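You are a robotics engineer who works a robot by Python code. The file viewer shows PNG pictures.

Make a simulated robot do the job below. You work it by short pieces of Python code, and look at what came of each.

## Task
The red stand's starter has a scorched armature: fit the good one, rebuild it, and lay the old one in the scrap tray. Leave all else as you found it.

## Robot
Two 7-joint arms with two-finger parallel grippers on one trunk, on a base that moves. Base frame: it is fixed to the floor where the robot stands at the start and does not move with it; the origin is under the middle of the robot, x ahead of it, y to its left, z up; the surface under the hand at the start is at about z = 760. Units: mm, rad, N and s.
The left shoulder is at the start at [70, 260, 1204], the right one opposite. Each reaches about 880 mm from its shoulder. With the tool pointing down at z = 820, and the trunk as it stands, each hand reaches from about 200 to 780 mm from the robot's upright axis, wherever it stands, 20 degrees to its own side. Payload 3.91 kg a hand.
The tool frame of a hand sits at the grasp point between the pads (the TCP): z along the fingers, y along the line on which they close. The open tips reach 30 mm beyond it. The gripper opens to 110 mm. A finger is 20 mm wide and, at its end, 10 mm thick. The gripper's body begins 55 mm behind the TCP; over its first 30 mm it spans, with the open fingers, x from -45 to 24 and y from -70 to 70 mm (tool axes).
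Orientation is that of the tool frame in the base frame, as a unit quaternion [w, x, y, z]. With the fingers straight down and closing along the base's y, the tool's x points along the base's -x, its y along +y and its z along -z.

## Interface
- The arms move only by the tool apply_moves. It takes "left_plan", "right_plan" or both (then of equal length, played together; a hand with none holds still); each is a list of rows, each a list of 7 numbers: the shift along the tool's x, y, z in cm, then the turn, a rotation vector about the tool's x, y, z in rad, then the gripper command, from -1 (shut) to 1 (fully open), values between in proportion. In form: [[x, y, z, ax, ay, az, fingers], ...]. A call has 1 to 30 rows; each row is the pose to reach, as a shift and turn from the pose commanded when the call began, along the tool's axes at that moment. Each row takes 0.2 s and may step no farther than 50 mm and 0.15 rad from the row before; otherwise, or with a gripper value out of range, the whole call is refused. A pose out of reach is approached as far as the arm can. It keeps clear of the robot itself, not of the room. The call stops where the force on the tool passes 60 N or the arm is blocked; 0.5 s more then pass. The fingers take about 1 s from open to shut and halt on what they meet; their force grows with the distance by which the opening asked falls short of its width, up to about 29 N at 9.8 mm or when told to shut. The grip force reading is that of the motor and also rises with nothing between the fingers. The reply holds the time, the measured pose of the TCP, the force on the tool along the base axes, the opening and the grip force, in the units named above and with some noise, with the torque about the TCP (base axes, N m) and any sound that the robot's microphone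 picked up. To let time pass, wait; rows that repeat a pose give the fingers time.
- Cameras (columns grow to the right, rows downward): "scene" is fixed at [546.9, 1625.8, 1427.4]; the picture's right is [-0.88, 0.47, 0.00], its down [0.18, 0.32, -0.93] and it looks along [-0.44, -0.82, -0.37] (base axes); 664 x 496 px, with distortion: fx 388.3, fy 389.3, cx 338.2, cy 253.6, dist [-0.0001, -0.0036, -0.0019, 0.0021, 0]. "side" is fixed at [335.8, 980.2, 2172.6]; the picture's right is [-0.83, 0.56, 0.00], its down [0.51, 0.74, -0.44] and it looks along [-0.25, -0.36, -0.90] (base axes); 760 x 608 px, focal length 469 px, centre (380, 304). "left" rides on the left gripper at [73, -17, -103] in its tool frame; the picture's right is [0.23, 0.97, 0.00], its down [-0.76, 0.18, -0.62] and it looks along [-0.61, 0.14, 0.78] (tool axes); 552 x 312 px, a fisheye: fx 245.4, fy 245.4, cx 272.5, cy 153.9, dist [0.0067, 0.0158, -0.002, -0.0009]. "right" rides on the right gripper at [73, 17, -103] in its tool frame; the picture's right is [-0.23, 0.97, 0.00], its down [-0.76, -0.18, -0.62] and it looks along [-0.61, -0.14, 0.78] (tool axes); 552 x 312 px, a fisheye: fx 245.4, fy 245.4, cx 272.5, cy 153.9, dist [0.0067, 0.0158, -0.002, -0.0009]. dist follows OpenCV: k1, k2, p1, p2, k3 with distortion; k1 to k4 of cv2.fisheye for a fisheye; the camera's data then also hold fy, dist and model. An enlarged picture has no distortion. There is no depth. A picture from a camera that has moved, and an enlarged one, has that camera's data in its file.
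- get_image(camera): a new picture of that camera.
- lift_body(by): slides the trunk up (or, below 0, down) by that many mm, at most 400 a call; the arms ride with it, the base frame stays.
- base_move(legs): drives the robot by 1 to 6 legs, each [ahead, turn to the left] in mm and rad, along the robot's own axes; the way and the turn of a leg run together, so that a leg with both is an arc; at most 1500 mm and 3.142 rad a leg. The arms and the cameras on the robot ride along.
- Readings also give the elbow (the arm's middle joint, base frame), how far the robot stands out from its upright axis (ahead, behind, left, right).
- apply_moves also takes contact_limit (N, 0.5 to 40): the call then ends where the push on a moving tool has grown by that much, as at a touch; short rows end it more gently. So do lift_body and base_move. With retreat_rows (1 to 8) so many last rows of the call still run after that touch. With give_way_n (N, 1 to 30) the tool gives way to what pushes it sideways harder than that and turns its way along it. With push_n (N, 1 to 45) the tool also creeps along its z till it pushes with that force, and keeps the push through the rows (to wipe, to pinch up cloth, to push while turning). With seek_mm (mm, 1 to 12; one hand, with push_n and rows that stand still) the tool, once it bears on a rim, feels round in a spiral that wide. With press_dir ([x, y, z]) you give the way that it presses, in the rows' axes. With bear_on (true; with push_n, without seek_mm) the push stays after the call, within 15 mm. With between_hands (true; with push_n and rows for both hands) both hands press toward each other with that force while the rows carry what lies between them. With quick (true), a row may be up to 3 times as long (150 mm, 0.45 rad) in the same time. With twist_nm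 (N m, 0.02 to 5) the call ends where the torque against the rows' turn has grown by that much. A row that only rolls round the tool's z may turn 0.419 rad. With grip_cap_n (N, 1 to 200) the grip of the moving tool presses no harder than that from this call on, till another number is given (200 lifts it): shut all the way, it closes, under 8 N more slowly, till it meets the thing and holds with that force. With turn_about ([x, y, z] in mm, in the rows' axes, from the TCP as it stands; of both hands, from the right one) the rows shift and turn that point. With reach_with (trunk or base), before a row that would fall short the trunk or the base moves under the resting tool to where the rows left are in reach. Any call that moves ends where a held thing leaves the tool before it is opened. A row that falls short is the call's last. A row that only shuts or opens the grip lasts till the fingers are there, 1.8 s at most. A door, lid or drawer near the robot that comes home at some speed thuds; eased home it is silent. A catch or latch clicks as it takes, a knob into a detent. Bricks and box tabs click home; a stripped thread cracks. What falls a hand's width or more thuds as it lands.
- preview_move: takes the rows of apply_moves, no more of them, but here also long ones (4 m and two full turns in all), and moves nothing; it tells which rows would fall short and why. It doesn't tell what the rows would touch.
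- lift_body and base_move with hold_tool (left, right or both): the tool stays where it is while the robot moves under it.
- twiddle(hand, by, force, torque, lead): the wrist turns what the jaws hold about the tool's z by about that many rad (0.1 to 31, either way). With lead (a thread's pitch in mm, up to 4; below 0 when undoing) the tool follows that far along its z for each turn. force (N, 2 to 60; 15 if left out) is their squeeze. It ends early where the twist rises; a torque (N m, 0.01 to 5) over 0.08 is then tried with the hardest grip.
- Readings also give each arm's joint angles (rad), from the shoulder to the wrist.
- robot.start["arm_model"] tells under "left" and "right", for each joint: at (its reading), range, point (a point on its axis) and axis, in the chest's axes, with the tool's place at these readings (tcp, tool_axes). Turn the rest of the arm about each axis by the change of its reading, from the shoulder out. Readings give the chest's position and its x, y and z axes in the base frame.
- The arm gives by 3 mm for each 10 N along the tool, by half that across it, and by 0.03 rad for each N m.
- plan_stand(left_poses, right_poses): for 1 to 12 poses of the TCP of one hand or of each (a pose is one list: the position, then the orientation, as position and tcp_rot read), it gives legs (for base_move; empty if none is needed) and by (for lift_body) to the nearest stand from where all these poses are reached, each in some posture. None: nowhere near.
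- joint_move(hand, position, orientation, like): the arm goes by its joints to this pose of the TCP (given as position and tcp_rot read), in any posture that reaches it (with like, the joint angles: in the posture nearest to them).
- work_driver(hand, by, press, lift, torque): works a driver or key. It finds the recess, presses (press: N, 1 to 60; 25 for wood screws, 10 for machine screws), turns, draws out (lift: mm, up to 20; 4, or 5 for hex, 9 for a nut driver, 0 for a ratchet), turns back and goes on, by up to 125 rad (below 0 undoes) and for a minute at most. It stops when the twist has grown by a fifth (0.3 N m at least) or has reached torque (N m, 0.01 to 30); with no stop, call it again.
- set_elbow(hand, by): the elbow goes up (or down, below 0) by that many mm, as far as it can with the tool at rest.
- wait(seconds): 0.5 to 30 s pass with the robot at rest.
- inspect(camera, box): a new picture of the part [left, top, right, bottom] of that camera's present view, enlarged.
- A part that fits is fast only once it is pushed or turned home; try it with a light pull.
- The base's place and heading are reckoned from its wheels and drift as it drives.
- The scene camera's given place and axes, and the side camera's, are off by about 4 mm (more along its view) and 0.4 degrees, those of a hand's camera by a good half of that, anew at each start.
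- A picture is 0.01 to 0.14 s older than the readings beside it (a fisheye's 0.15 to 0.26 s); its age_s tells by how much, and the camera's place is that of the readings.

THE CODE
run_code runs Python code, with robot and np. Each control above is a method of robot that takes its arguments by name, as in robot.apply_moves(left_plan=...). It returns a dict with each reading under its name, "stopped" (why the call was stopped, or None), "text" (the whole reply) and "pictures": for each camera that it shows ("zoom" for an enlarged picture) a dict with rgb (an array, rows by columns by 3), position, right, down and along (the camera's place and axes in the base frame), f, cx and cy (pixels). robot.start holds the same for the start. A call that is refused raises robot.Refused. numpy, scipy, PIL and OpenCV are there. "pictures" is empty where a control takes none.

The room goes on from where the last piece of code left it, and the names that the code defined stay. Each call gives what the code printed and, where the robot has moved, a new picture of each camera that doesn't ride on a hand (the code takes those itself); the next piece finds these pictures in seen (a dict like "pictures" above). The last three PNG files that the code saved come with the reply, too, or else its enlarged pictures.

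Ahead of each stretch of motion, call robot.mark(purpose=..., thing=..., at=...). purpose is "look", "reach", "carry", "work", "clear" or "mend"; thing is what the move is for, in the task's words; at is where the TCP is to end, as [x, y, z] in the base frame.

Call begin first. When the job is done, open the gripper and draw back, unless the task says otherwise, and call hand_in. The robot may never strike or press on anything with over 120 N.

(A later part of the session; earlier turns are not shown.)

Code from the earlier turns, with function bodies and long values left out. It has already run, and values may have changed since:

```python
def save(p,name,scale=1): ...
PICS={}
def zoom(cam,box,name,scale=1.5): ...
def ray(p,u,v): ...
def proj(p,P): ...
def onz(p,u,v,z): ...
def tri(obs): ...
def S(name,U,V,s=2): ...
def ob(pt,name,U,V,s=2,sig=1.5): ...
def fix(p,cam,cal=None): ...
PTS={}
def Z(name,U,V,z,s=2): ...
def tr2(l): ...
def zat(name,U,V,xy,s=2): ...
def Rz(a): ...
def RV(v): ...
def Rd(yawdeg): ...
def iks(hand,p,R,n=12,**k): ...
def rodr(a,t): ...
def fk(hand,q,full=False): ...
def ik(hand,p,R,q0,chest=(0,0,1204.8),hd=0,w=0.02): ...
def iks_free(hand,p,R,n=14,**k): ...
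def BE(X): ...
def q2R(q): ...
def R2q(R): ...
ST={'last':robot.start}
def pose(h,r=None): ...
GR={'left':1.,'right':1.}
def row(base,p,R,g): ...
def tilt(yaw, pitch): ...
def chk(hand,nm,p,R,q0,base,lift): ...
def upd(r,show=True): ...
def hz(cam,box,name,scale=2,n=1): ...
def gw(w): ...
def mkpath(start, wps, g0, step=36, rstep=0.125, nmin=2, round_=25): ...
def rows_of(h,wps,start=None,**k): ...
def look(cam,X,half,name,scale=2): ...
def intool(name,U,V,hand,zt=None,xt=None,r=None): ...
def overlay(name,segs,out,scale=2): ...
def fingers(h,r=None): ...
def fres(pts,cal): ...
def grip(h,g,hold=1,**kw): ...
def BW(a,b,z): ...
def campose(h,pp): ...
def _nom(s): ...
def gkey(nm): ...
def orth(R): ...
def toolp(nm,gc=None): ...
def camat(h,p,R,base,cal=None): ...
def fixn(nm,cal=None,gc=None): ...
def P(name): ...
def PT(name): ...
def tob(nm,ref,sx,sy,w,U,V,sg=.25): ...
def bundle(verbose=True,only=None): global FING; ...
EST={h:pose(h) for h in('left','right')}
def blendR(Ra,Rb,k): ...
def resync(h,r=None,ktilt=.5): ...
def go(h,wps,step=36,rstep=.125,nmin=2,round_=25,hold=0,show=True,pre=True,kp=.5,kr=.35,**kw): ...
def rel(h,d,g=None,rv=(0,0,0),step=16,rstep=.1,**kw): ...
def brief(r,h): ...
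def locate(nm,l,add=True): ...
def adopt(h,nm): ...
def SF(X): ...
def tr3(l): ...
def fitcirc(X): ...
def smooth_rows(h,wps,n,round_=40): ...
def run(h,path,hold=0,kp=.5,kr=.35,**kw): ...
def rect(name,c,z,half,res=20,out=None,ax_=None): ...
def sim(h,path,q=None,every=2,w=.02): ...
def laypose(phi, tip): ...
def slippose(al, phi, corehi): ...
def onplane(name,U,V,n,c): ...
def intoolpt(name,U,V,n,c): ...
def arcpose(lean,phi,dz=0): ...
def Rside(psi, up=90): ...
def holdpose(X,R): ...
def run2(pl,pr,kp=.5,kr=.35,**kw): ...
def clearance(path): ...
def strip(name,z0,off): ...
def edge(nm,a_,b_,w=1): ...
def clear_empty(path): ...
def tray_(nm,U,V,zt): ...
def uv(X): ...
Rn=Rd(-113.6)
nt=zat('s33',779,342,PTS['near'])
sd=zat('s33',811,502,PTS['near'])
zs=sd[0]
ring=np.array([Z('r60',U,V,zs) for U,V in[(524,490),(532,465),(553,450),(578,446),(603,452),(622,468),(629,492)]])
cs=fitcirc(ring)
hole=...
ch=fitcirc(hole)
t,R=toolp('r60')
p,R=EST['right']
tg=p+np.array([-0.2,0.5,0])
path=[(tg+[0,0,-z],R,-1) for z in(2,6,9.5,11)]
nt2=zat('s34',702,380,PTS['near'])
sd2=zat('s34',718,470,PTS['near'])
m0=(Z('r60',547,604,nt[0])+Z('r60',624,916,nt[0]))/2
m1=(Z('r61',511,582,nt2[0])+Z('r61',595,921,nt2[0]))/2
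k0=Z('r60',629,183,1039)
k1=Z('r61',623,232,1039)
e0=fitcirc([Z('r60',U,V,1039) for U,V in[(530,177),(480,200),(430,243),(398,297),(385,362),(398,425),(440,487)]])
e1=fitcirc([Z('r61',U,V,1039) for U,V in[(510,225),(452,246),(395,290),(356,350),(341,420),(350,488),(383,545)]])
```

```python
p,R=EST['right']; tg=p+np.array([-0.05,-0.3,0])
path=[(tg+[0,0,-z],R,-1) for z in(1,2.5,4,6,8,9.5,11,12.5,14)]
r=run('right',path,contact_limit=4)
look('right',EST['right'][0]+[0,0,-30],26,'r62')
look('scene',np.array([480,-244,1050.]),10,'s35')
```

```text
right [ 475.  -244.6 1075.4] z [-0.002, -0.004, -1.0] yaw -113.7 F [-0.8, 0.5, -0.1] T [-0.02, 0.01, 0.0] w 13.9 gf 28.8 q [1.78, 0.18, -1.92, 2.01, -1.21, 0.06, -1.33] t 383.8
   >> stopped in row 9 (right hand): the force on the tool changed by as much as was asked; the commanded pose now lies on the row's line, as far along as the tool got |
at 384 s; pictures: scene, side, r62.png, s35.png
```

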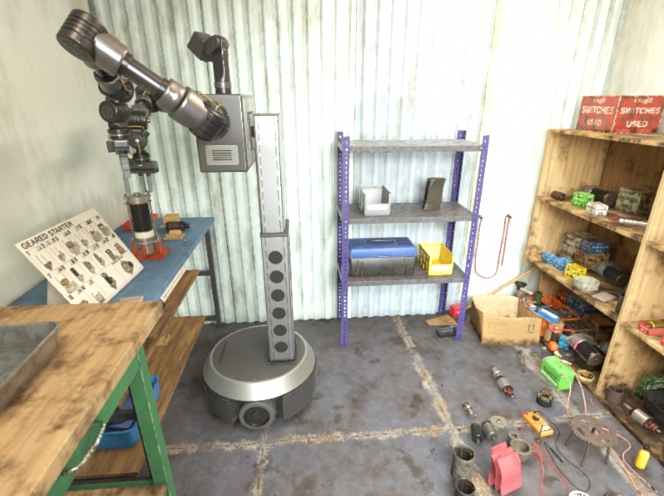

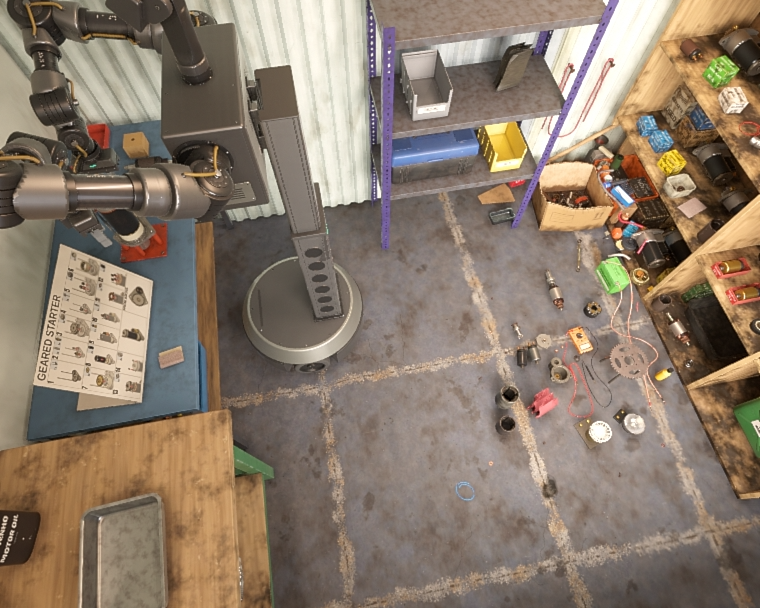

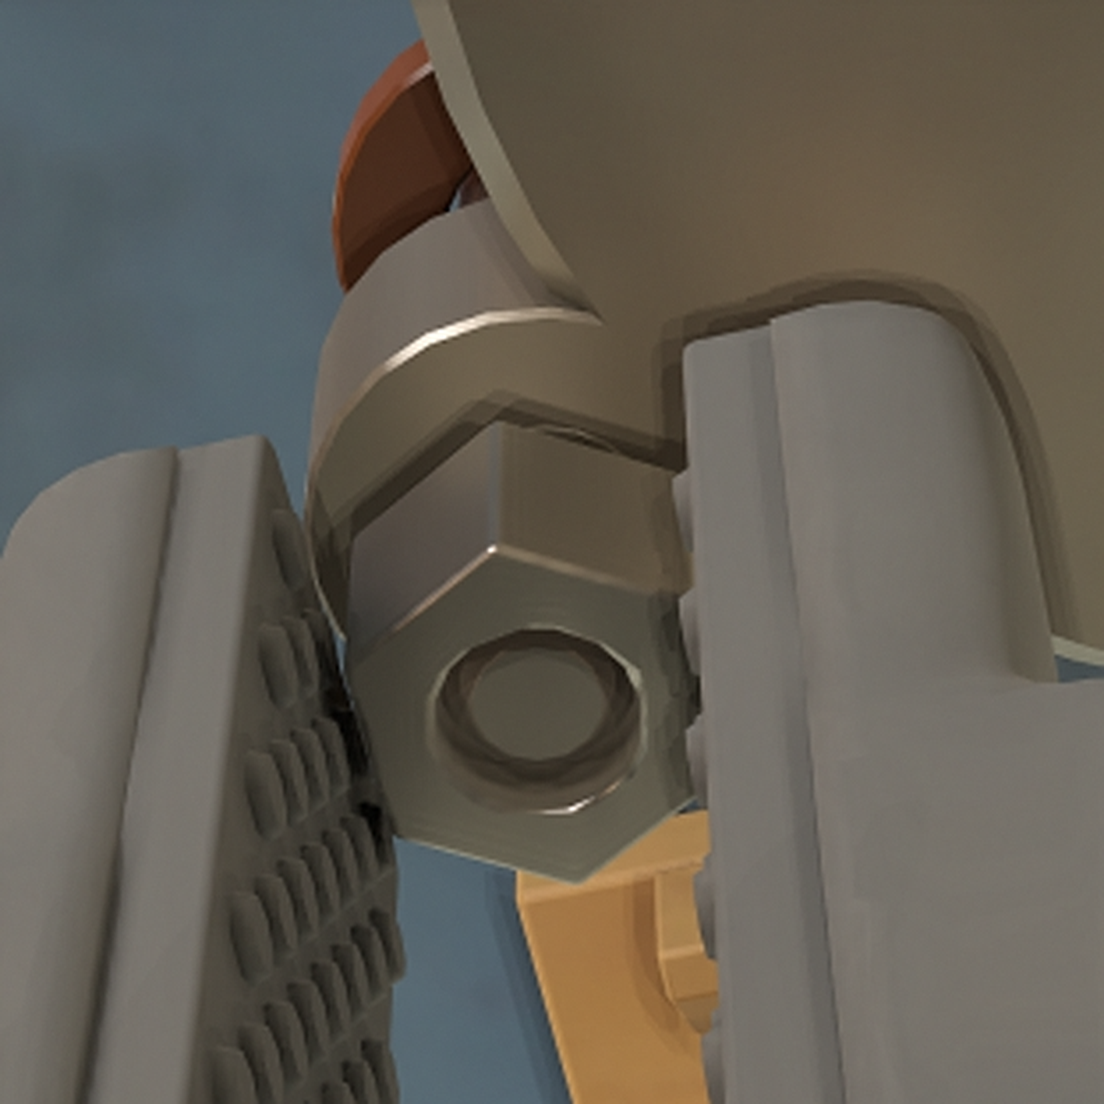

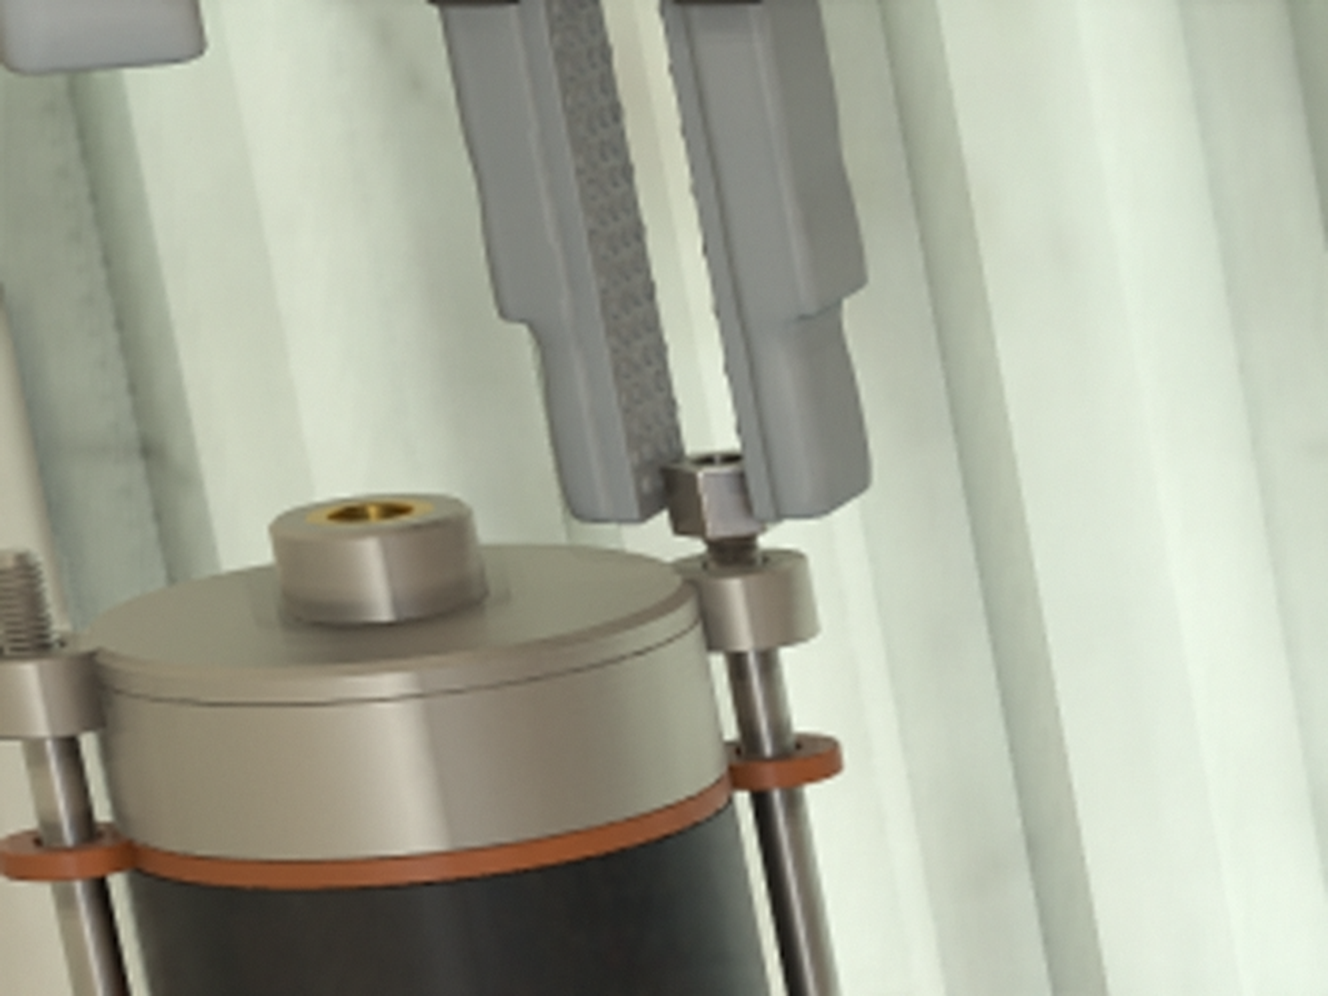

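```python
nt3=zat('s35',716,459,PTS['near']); print('nut top',nt3,'tight was',zat('s3',759,616,PTS['near']),zat('s3',187,686,PTS['far']))
t,R=toolp('r62'); c=Z('r62',538,704,1051.7); print('stud in tool',R.T@(c-t),t)
robot.mark(purpose='work',thing='nut',at=[474.6,-245.,1070.])
r=robot.apply_moves(right_plan=[[0,0,0,0,0,0,gw(21)],[-0.11,0,0.18,0,0,0,gw(21)]]); ST['last']=r; brief(r,'right')
r=robot.twiddle(hand='right',by=27,force=20,torque=0.45,lead=1.25); ST['last']=r; brief(r,'right'); resync('right'); GR['right']=gw(r['right_grip_width'])
look('right',np.array([474.2,-245.7,1047.]),30,'r63')
look('scene',np.array([480,-244,1050.]),10,'s36')
```

```text
nut top (np.float64(1053.4), 0.4) tight was (np.float64(1049.0), 0.6) (np.float64(1048.4), 0.2)
stud in tool [-1.55 -0.09 25.39] [ 474.08 -244.61 1077.08]
right [ 474.  -246.3 1074.4] z [-0.002, -0.004, -1.0] yaw -113.7 F [0.4, -0.4, 0.0] T [0.02, -0.01, -0.01] w 20.9 gf 0.0 q [1.78, 0.18, -1.92, 2.01, -1.21, 0.06, -1.33] t 384.8
right [ 474.5 -244.8 1069.5] z [0.001, 0.004, -1.0] yaw 15.4 F [0.4, -0.4, 0.0] T [0.01, -0.01, -0.02] w 23.2 gf 0.2 q [1.61, 0.22, -1.68, 2.0, -1.46, -0.0, 2.66] t 449.9
   >> None | fingers rolled: 22.864 | strokes: 8
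at 450 s; pictures: scene, side, r63.png, s36.png
```

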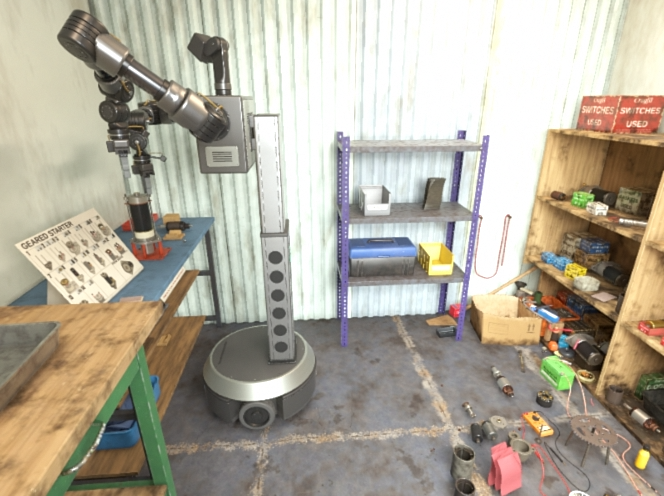

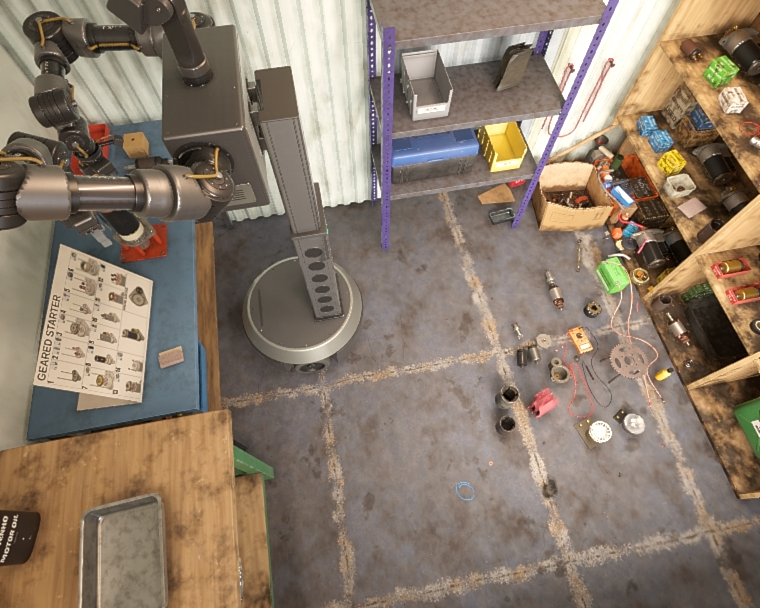

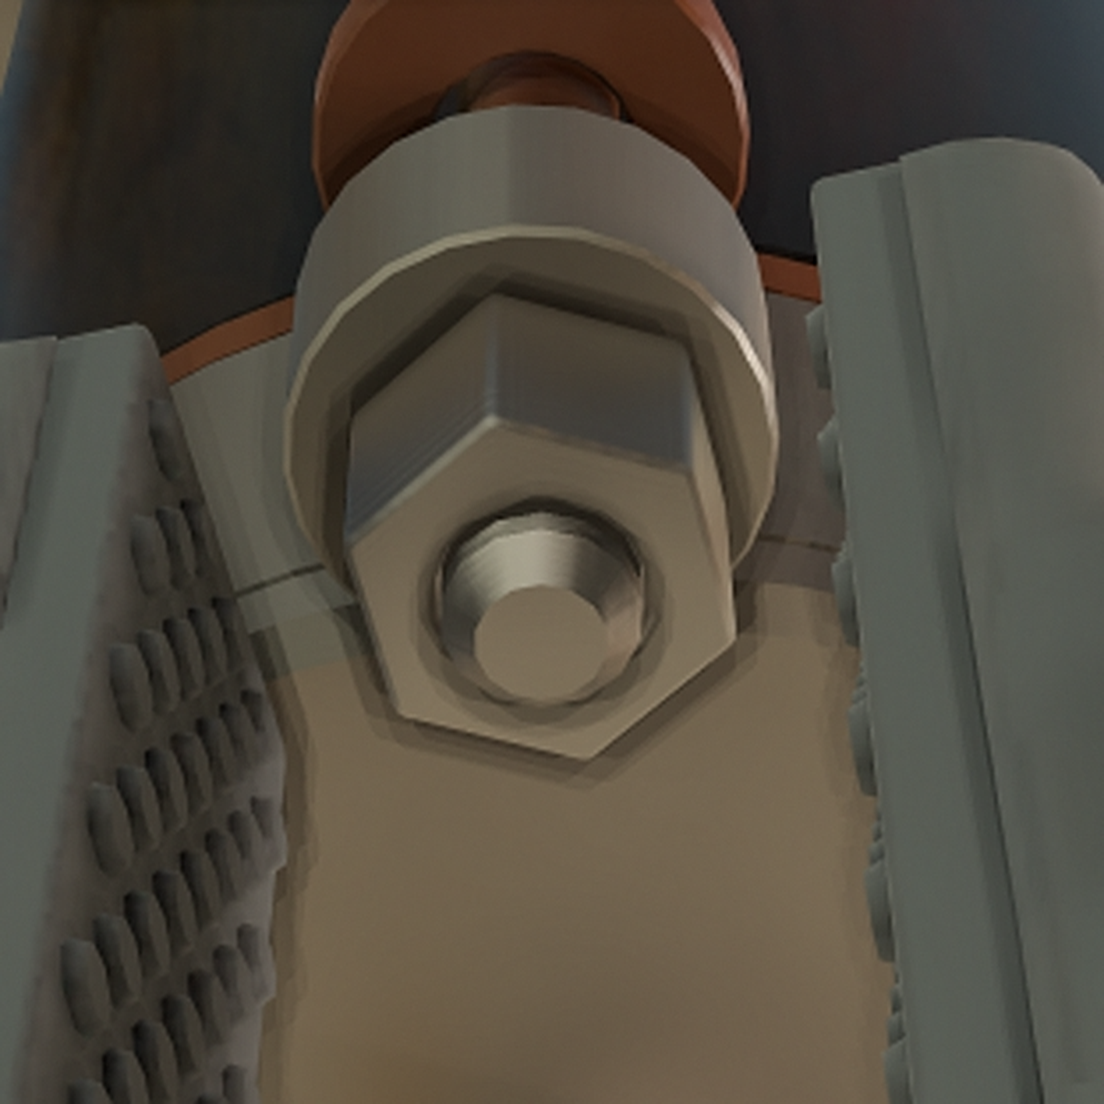

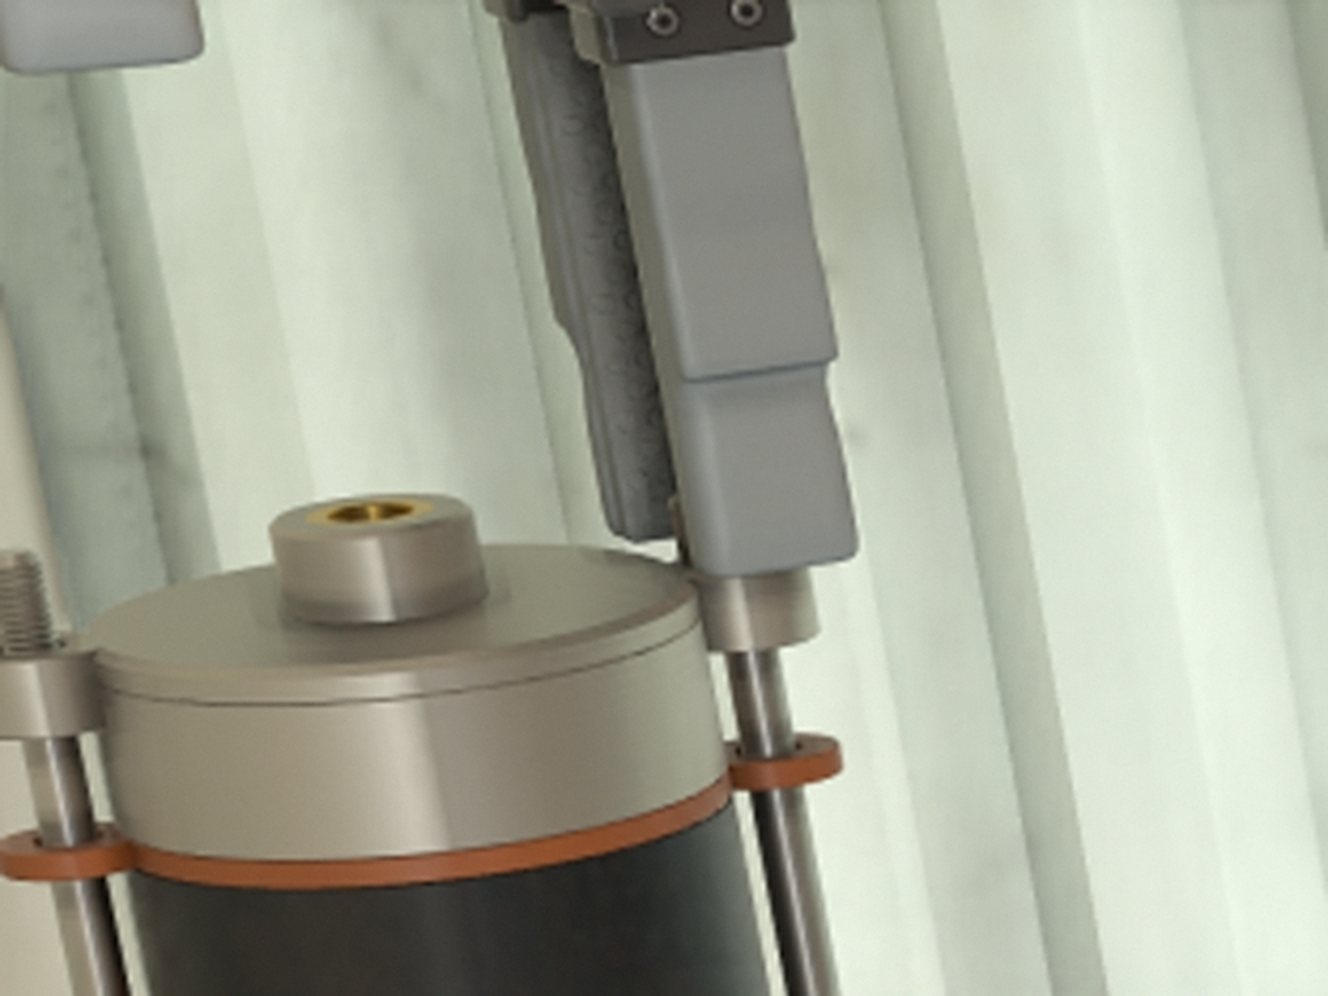

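```python
print(r['text'][-400:])
r=robot.twiddle(hand='right',by=8,force=20,torque=0.45,lead=1.25); ST['last']=r; brief(r,'right'); resync('right'); GR['right']=gw(r['right_grip_width'])
look('right',np.array([474.2,-245.7,1047.]),30,'r64')
look('scene',np.array([480,-244,1050.]),10,'s37')
save(PICS['r5'],'r5.png',2)
```

```text
.2
right_joint angles: [1.614, 0.225, -1.677, 1.995, -1.461, -0.002, 2.662]
right_elbow: [396.6, -465.3, 1361.6]
trunk travel left (down, up): [-864.0, 76.0]
robot x, y, heading: [109.5, -2.7, -0.412]
stands out: [505.0, 284.0, 476.0, 377.0]
chest position: [111.1, 0.1, 1349.6]
chest axes: [[0.9184, -0.3956, -0.0001], [0.3956, 0.9184, -0.0001], [0.0001, 0.0, 1.0]]
fingers rolled: 22.864
strokes: 8
right [ 475.4 -246.  1069.5] z [-0.001, 0.004, -1.0] yaw 155.3 F [0.3, 0.4, 0.1] T [-0.03, -0.02, 0.0] w 23.3 gf 0.1 q [1.62, 0.22, -1.69, 1.99, -1.45, -0.0, 0.22] t 480.6
   >> it turns too hard, or the strokes slip, at about 0.24 N m | fingers rolled: 3.351 | strokes: 4
at 481 s; pictures: scene, side, r64.png, s37.png, r5.png
```

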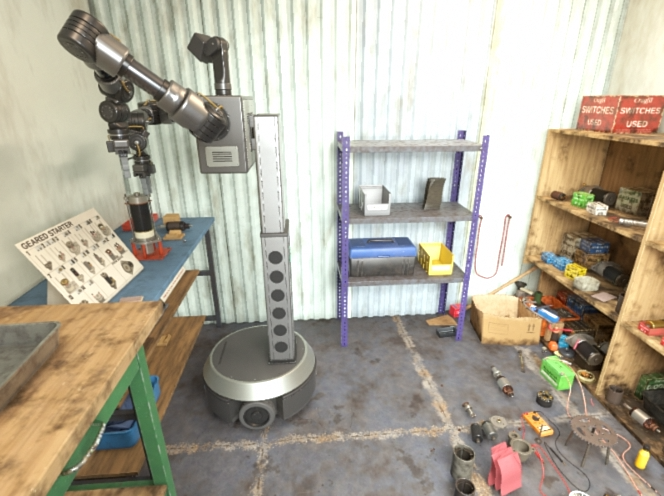

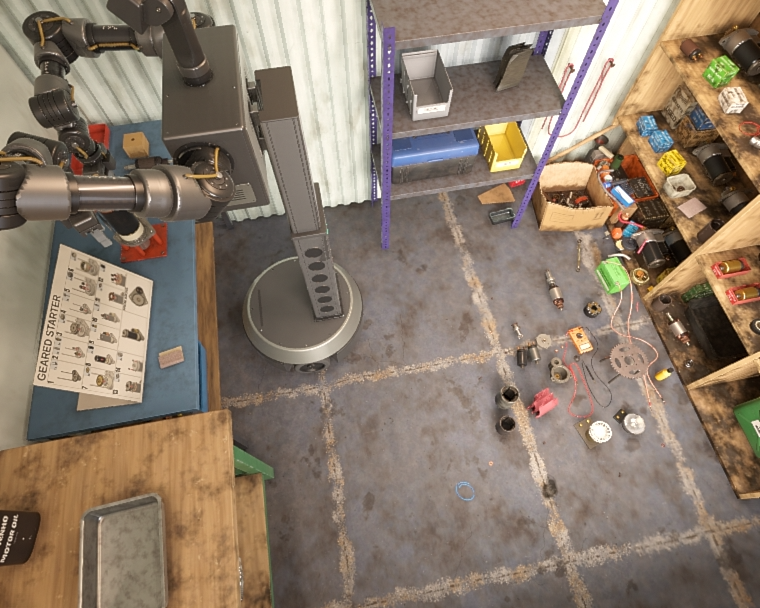

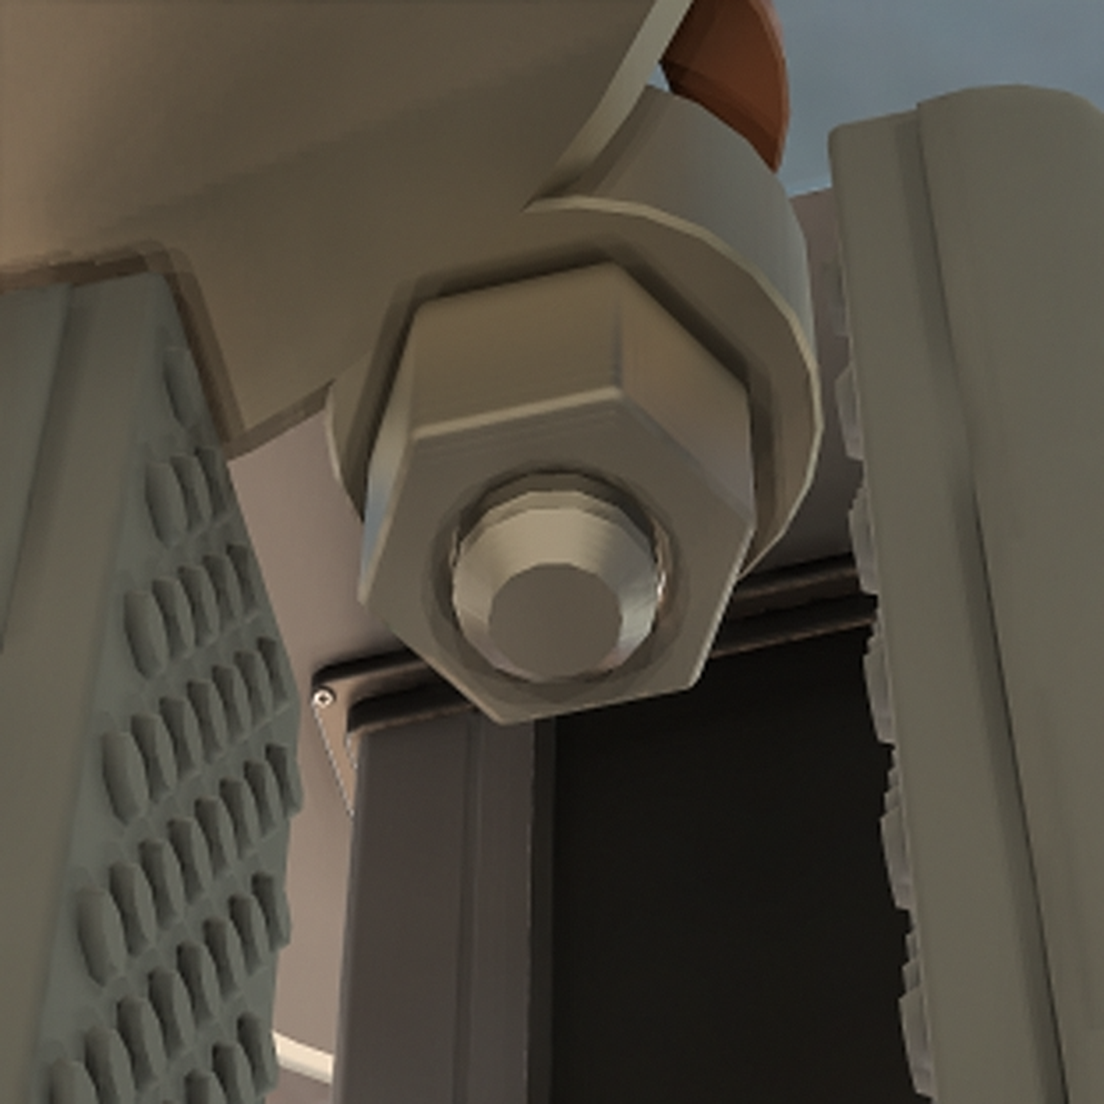

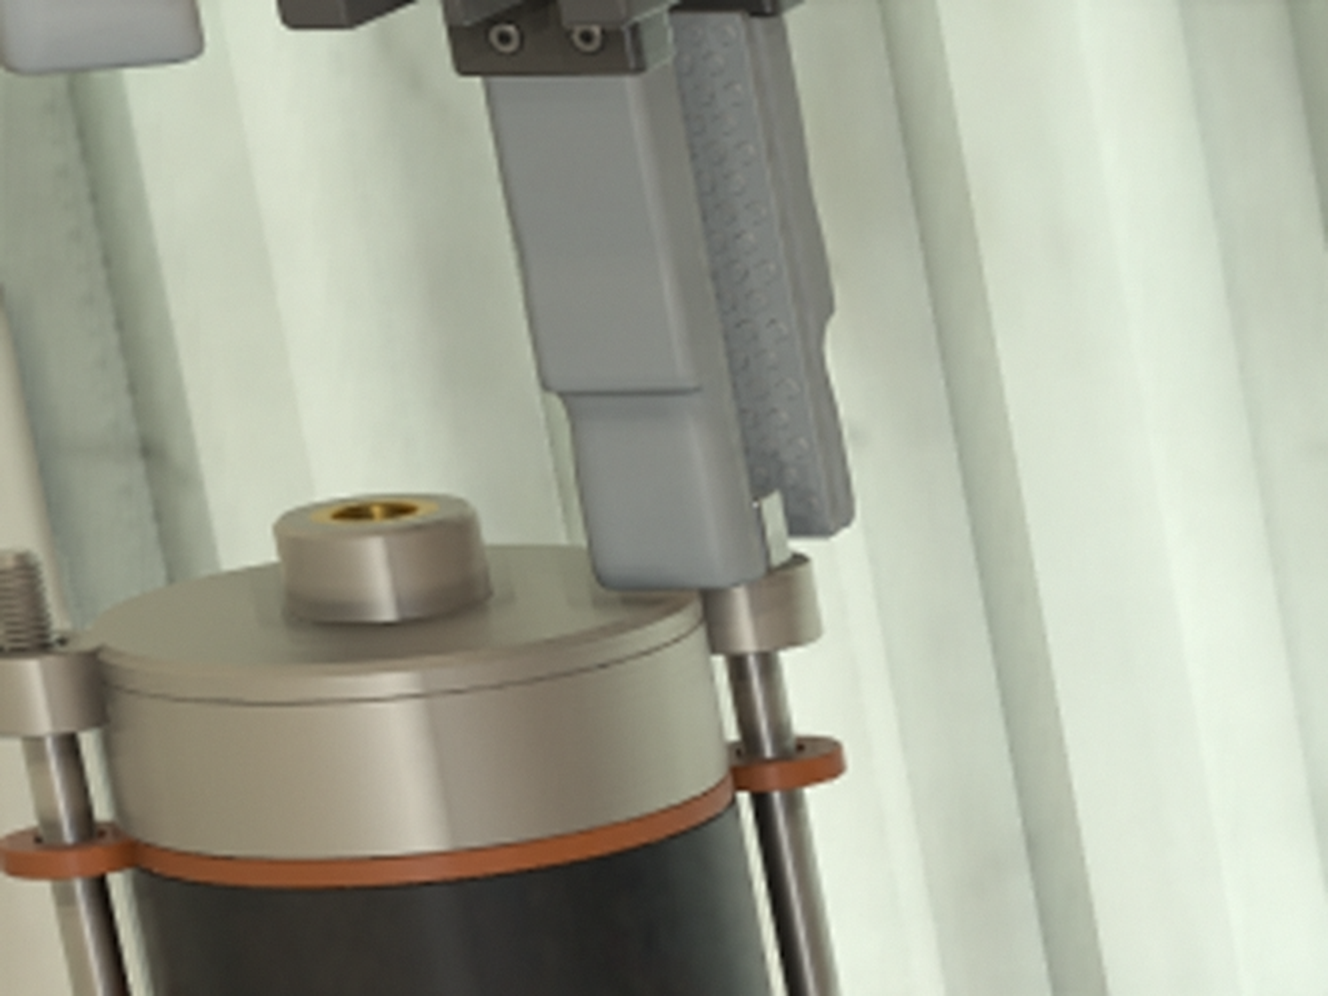

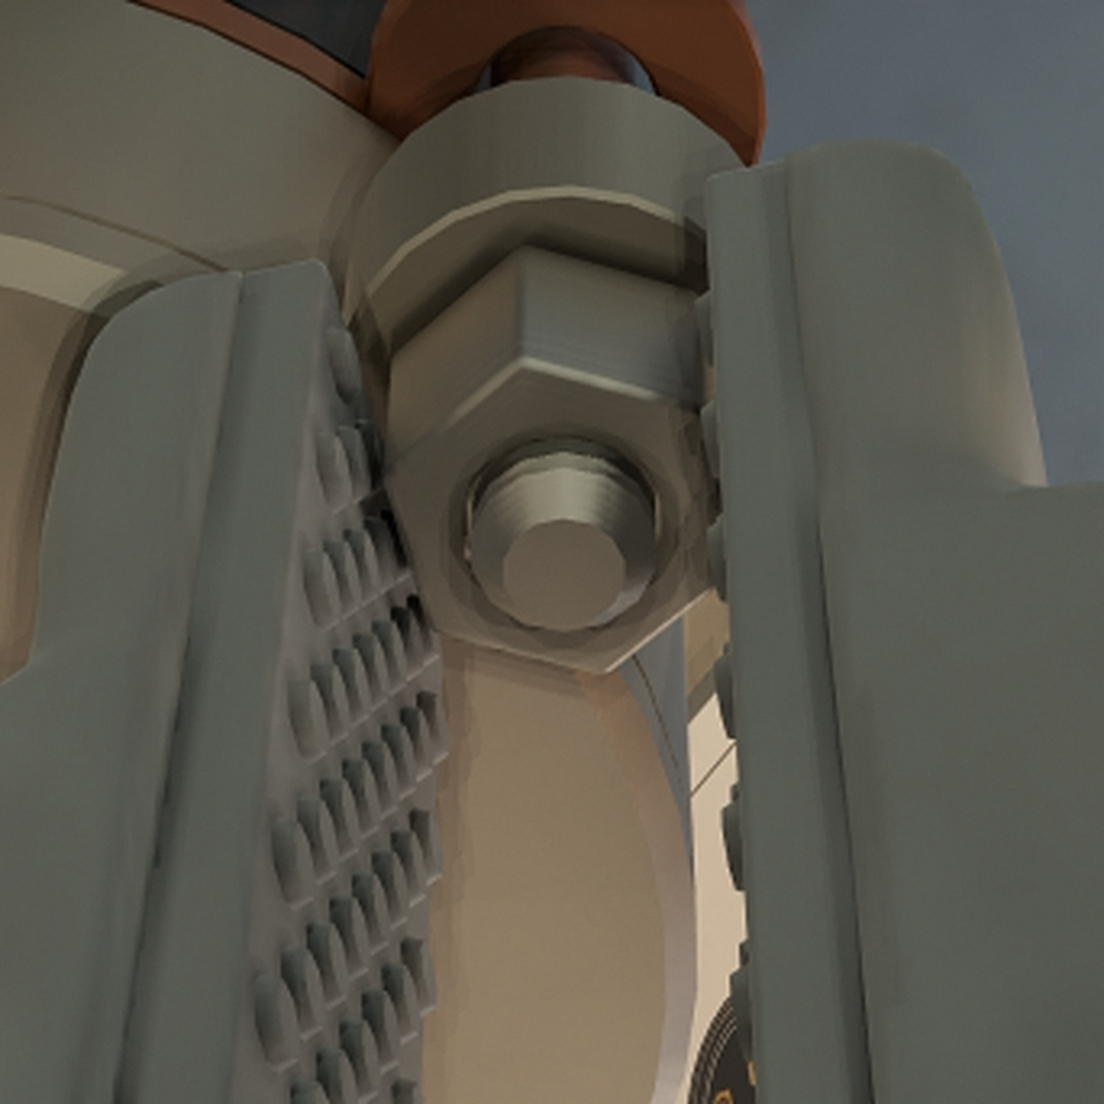

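```python
p,R0=EST['right']; tg=np.array([347.0,-354.2,793.3])
robot.mark(purpose='reach',thing='nut',at=[347.,-354.2,791.5])
Rm=blendR(R0,Rn,.5)
path=smooth_rows('right',[(np.array([p[0],p[1],1105.]),R0,gw(24)),(np.array([410,-298,1105.]),Rm,gw(26)),(np.array([352,-350,1020.]),Rn,gw(26)),(tg+[0,0,50],Rn,gw(26)),(tg,Rn,gw(26))],26,round_=20)
sim('right',path,w=.004,every=3)
r=run('right',path)
look('right',tg+[0,0,-26],30,'r65')
look('scene',np.array([519,-240,1030.]),20,'s38')
```

```text
0 [ 534.  -35. 1073.] [ 1.86  0.15 -2.03  2.02 -1.07  0.08  0.27] e0.0 m0.39 j5 elb [ 541. -245. 1448.] wr [ 534.  -36. 1263.]
3 [ 532.  -39. 1104.] [ 1.94  0.17 -2.02  2.06 -1.07  0.15  0.26] e0.0 m0.40 j5 elb [ 531. -252. 1477.] wr [ 532.  -40. 1294.]
6 [ 516.  -69. 1105.] [ 1.95  0.24 -2.03  2.17 -1.07  0.11 -0.04] e0.0 m0.35 j4 elb [ 527. -279. 1479.] wr [ 517.  -69. 1295.]
9 [ 498. -104. 1105.] [ 1.96  0.33 -2.04  2.28 -1.08  0.07 -0.41] e0.0 m0.23 j4 elb [ 519. -312. 1479.] wr [ 498. -104. 1295.]
12 [ 482. -137. 1071.] [ 1.88  0.41 -2.09  2.35 -1.1  -0.06 -0.82] e0.0 m0.17 j4 elb [ 520. -342. 1445.] wr [ 482. -137. 1261.]
15 [ 467. -171. 1031.] [ 1.76  0.5  -2.13  2.37 -1.12 -0.2  -1.26] e0.0 m0.14 j4 elb [ 516. -374. 1402.] wr [ 467. -171. 1221.]
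18 [ 461. -183.  937.] [ 1.46  0.56 -2.1   2.21 -1.13 -0.41 -1.56] e0.0 m0.31 j4 elb [ 506. -392. 1301.] wr [ 461. -183. 1127.]
21 [ 460. -186.  841.] [ 1.15  0.59 -1.96  1.94 -1.08 -0.55 -1.85] e0.0 m0.38 j5 elb [ 471. -402. 1206.] wr [ 460. -185. 1031.]
24 [ 460. -186.  797.] [ 1.    0.59 -1.87  1.8  -1.04 -0.59 -2.02] e0.0 m0.43 j5 elb [ 448. -402. 1166.] wr [ 460. -186.  987.]
25 [ 460. -186.  793.] [ 0.99  0.59 -1.86  1.79 -1.03 -0.6  -2.04] e0.0 m0.43 j5 elb [ 446. -402. 1163.] wr [ 460. -186.  983.]
right [ 346.1 -353.   793.4] z [0.0, 0.0, -1.0] yaw -113.5 F [0.3, 0.2, -0.3] T [0.02, 0.02, 0.02] w 26.5 gf 0.0 q [1.16, 0.52, -2.16, 1.82, -0.85, -0.52, -1.93] t 486.1
at 486 s; pictures: scene, side, r65.png, s38.png
```

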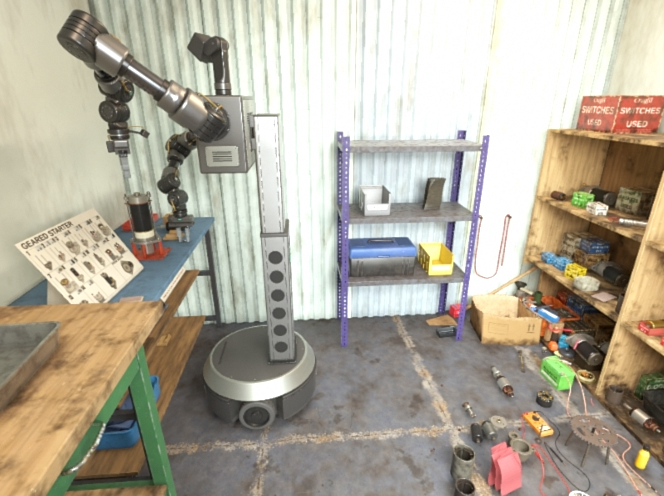

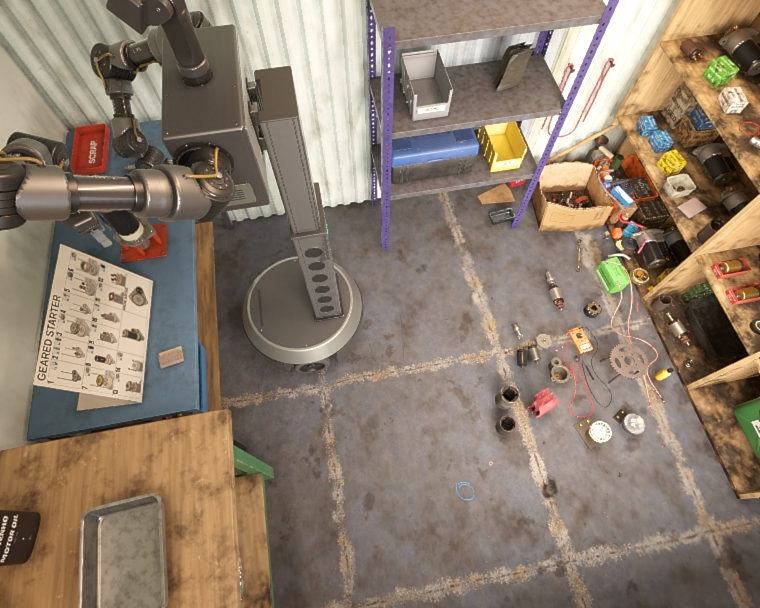

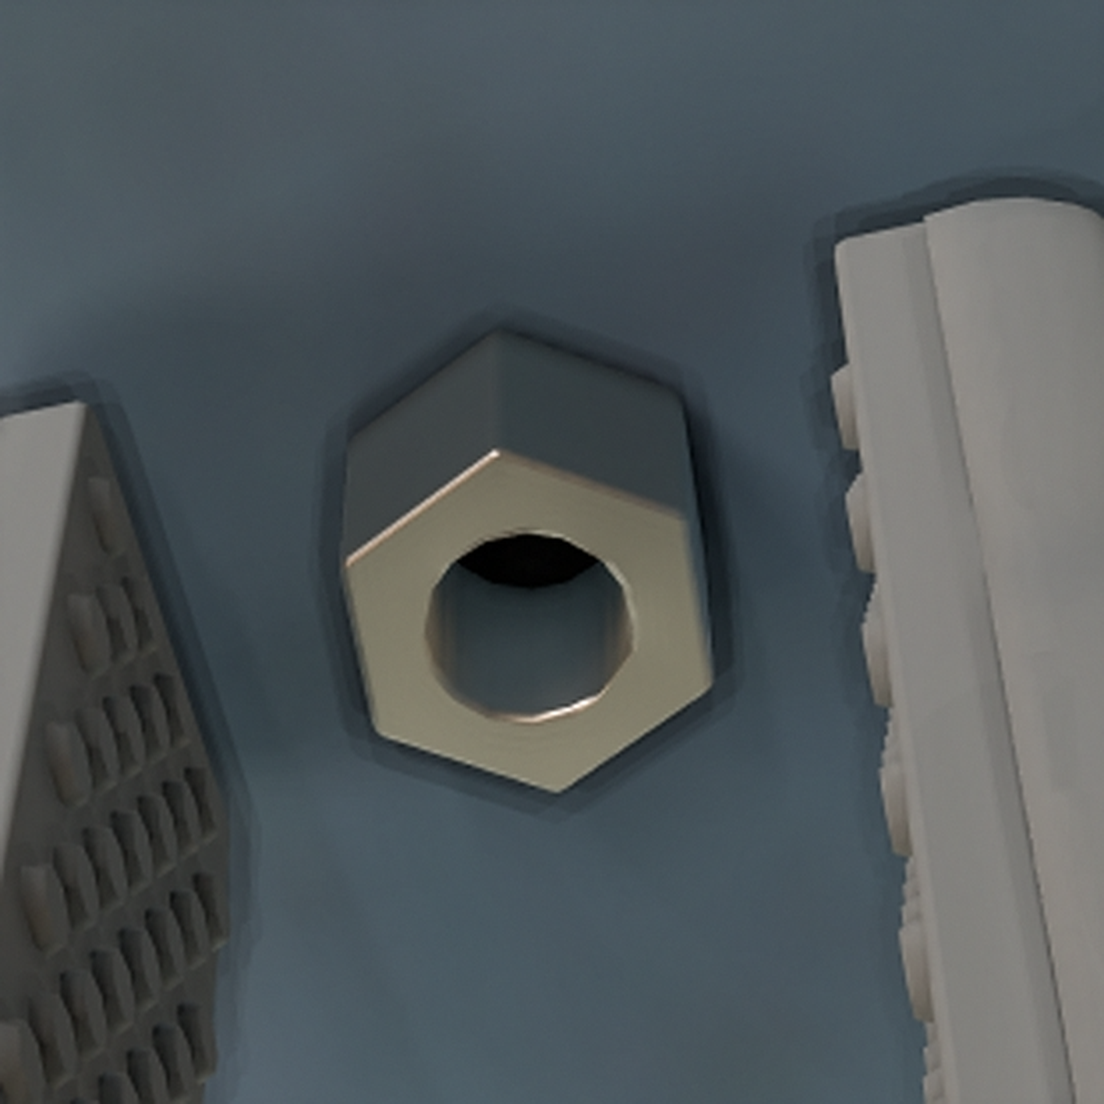

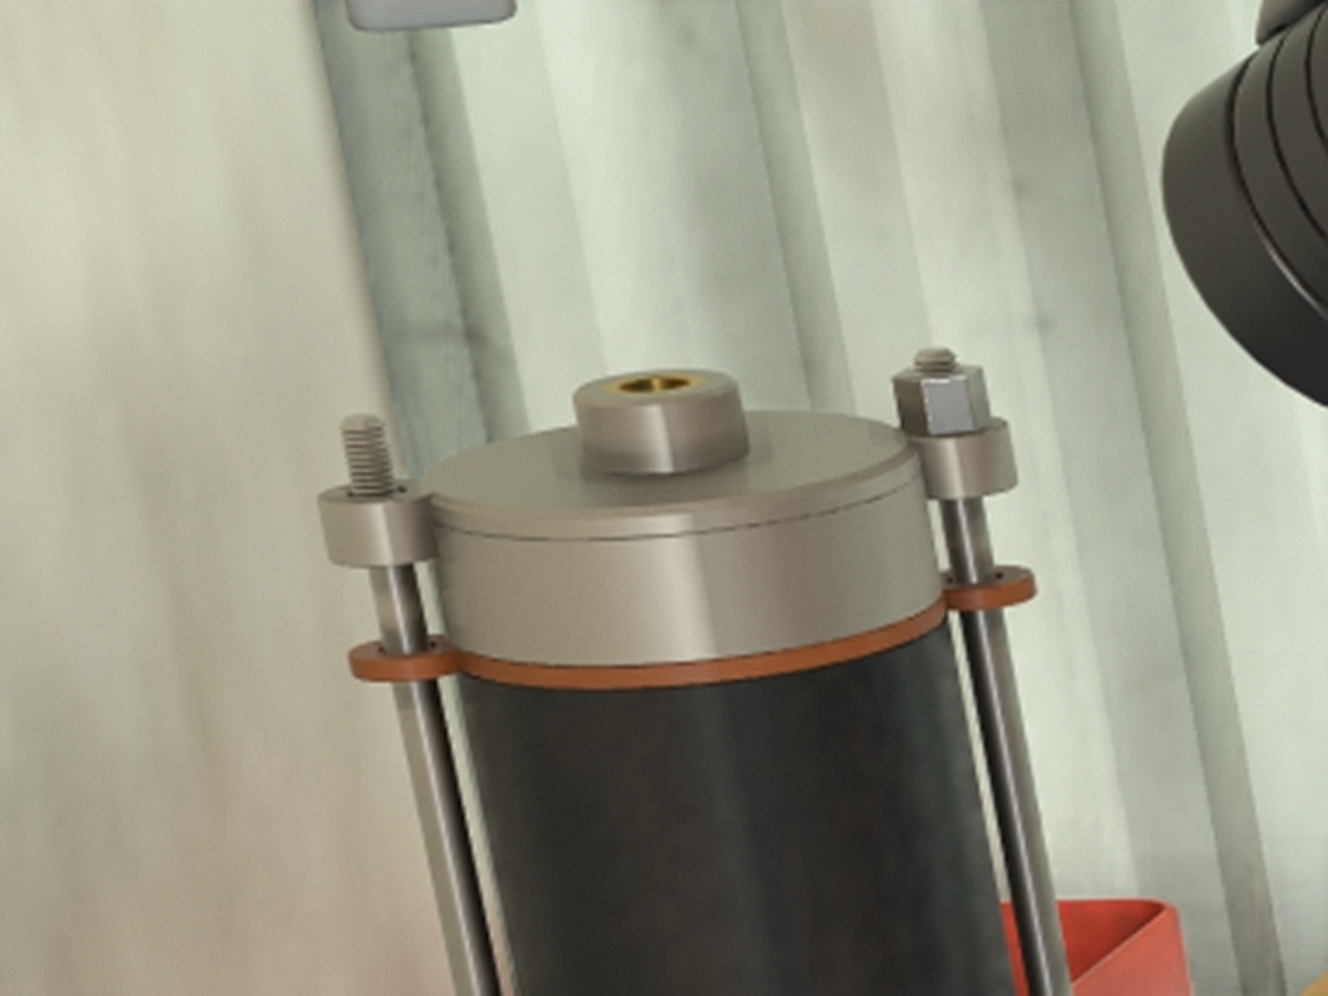

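```python
hexp=[(497,452),(685,519),(712,688),(555,794),(379,734),(345,565)]
for zt in (22,23,24):
    X=np.array([tray_('r65',U,V,zt) for U,V in hexp]); c=X.mean(0); print(zt,c.round(2),np.linalg.norm(X-c,axis=1).mean().round(2),np.degrees(np.arctan2((X-c)[:,1],(X-c)[:,0])).round(1))
X=np.array([tray_('r65',U,V,23.2) for U,V in hexp]); c=X.mean(0)
d=[c[0]/10,c[1]/10,0.12]
r=robot.apply_moves(right_plan=[d+[0,0,0.04,gw(21)],d+[0,0,0.04,-1]]); GR['right']=-1; ST['last']=r; brief(r,'right')
p,R=EST['right']; EST['right']=((p+R@np.array(d)*10+pose('right')[0])/2,R@RV([0,0,.04]))
assert 10<r['right_grip_width']<15
p,Rn2=EST['right']; hov=np.array([564.3,-233.8,1098.5])
robot.mark(purpose='carry',thing='nut',at=[564.3,-233.8,1076.])
path=smooth_rows('right',[(p+[0,0,80],Rn2,-1),(np.array([362,-345,1040.]),Rn2,-1),(np.array([440,-300,1128.]),Rn2,-1),(hov+[-8,-4,22],Rn2,-1),(hov,Rn2,-1)],22,round_=24)
r=run('right',path)
look('right',hov+[0,0,-36],34,'r66')
look('scene',np.array([556,-235,1055.]),10,'s39')
```

```text
22 [ 0.72  0.73 22.  ] 7.16 [   3.8   64.1  123.4 -175.  -116.3  -55.7]
23 [ 0.14  0.6  23.  ] 7.21 [   3.8   64.1  123.4 -175.  -116.3  -55.7]
24 [-0.43  0.47 24.  ] 7.27 [   3.8   64.1  123.4 -175.  -116.3  -55.7]
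right [ 347.4 -352.1  792.9] z [0.005, 0.003, -1.0] yaw -115.6 F [-0.3, 0.4, -0.9] T [0.02, 0.01, -0.01] w 13.8 gf 28.6 q [1.15, 0.52, -2.15, 1.81, -0.85, -0.52, -1.9] t 486.8
right [ 565.2 -233.8 1097.2] z [0.001, 0.003, -1.0] yaw -116.0 F [0.2, 0.3, -1.0] T [0.0, 0.05, -0.03] w 13.8 gf 28.4 q [1.84, 0.05, -1.95, 1.63, -1.19, 0.25, -1.52] t 491.5
at 492 s; pictures: scene, side, r66.png, s39.png
```

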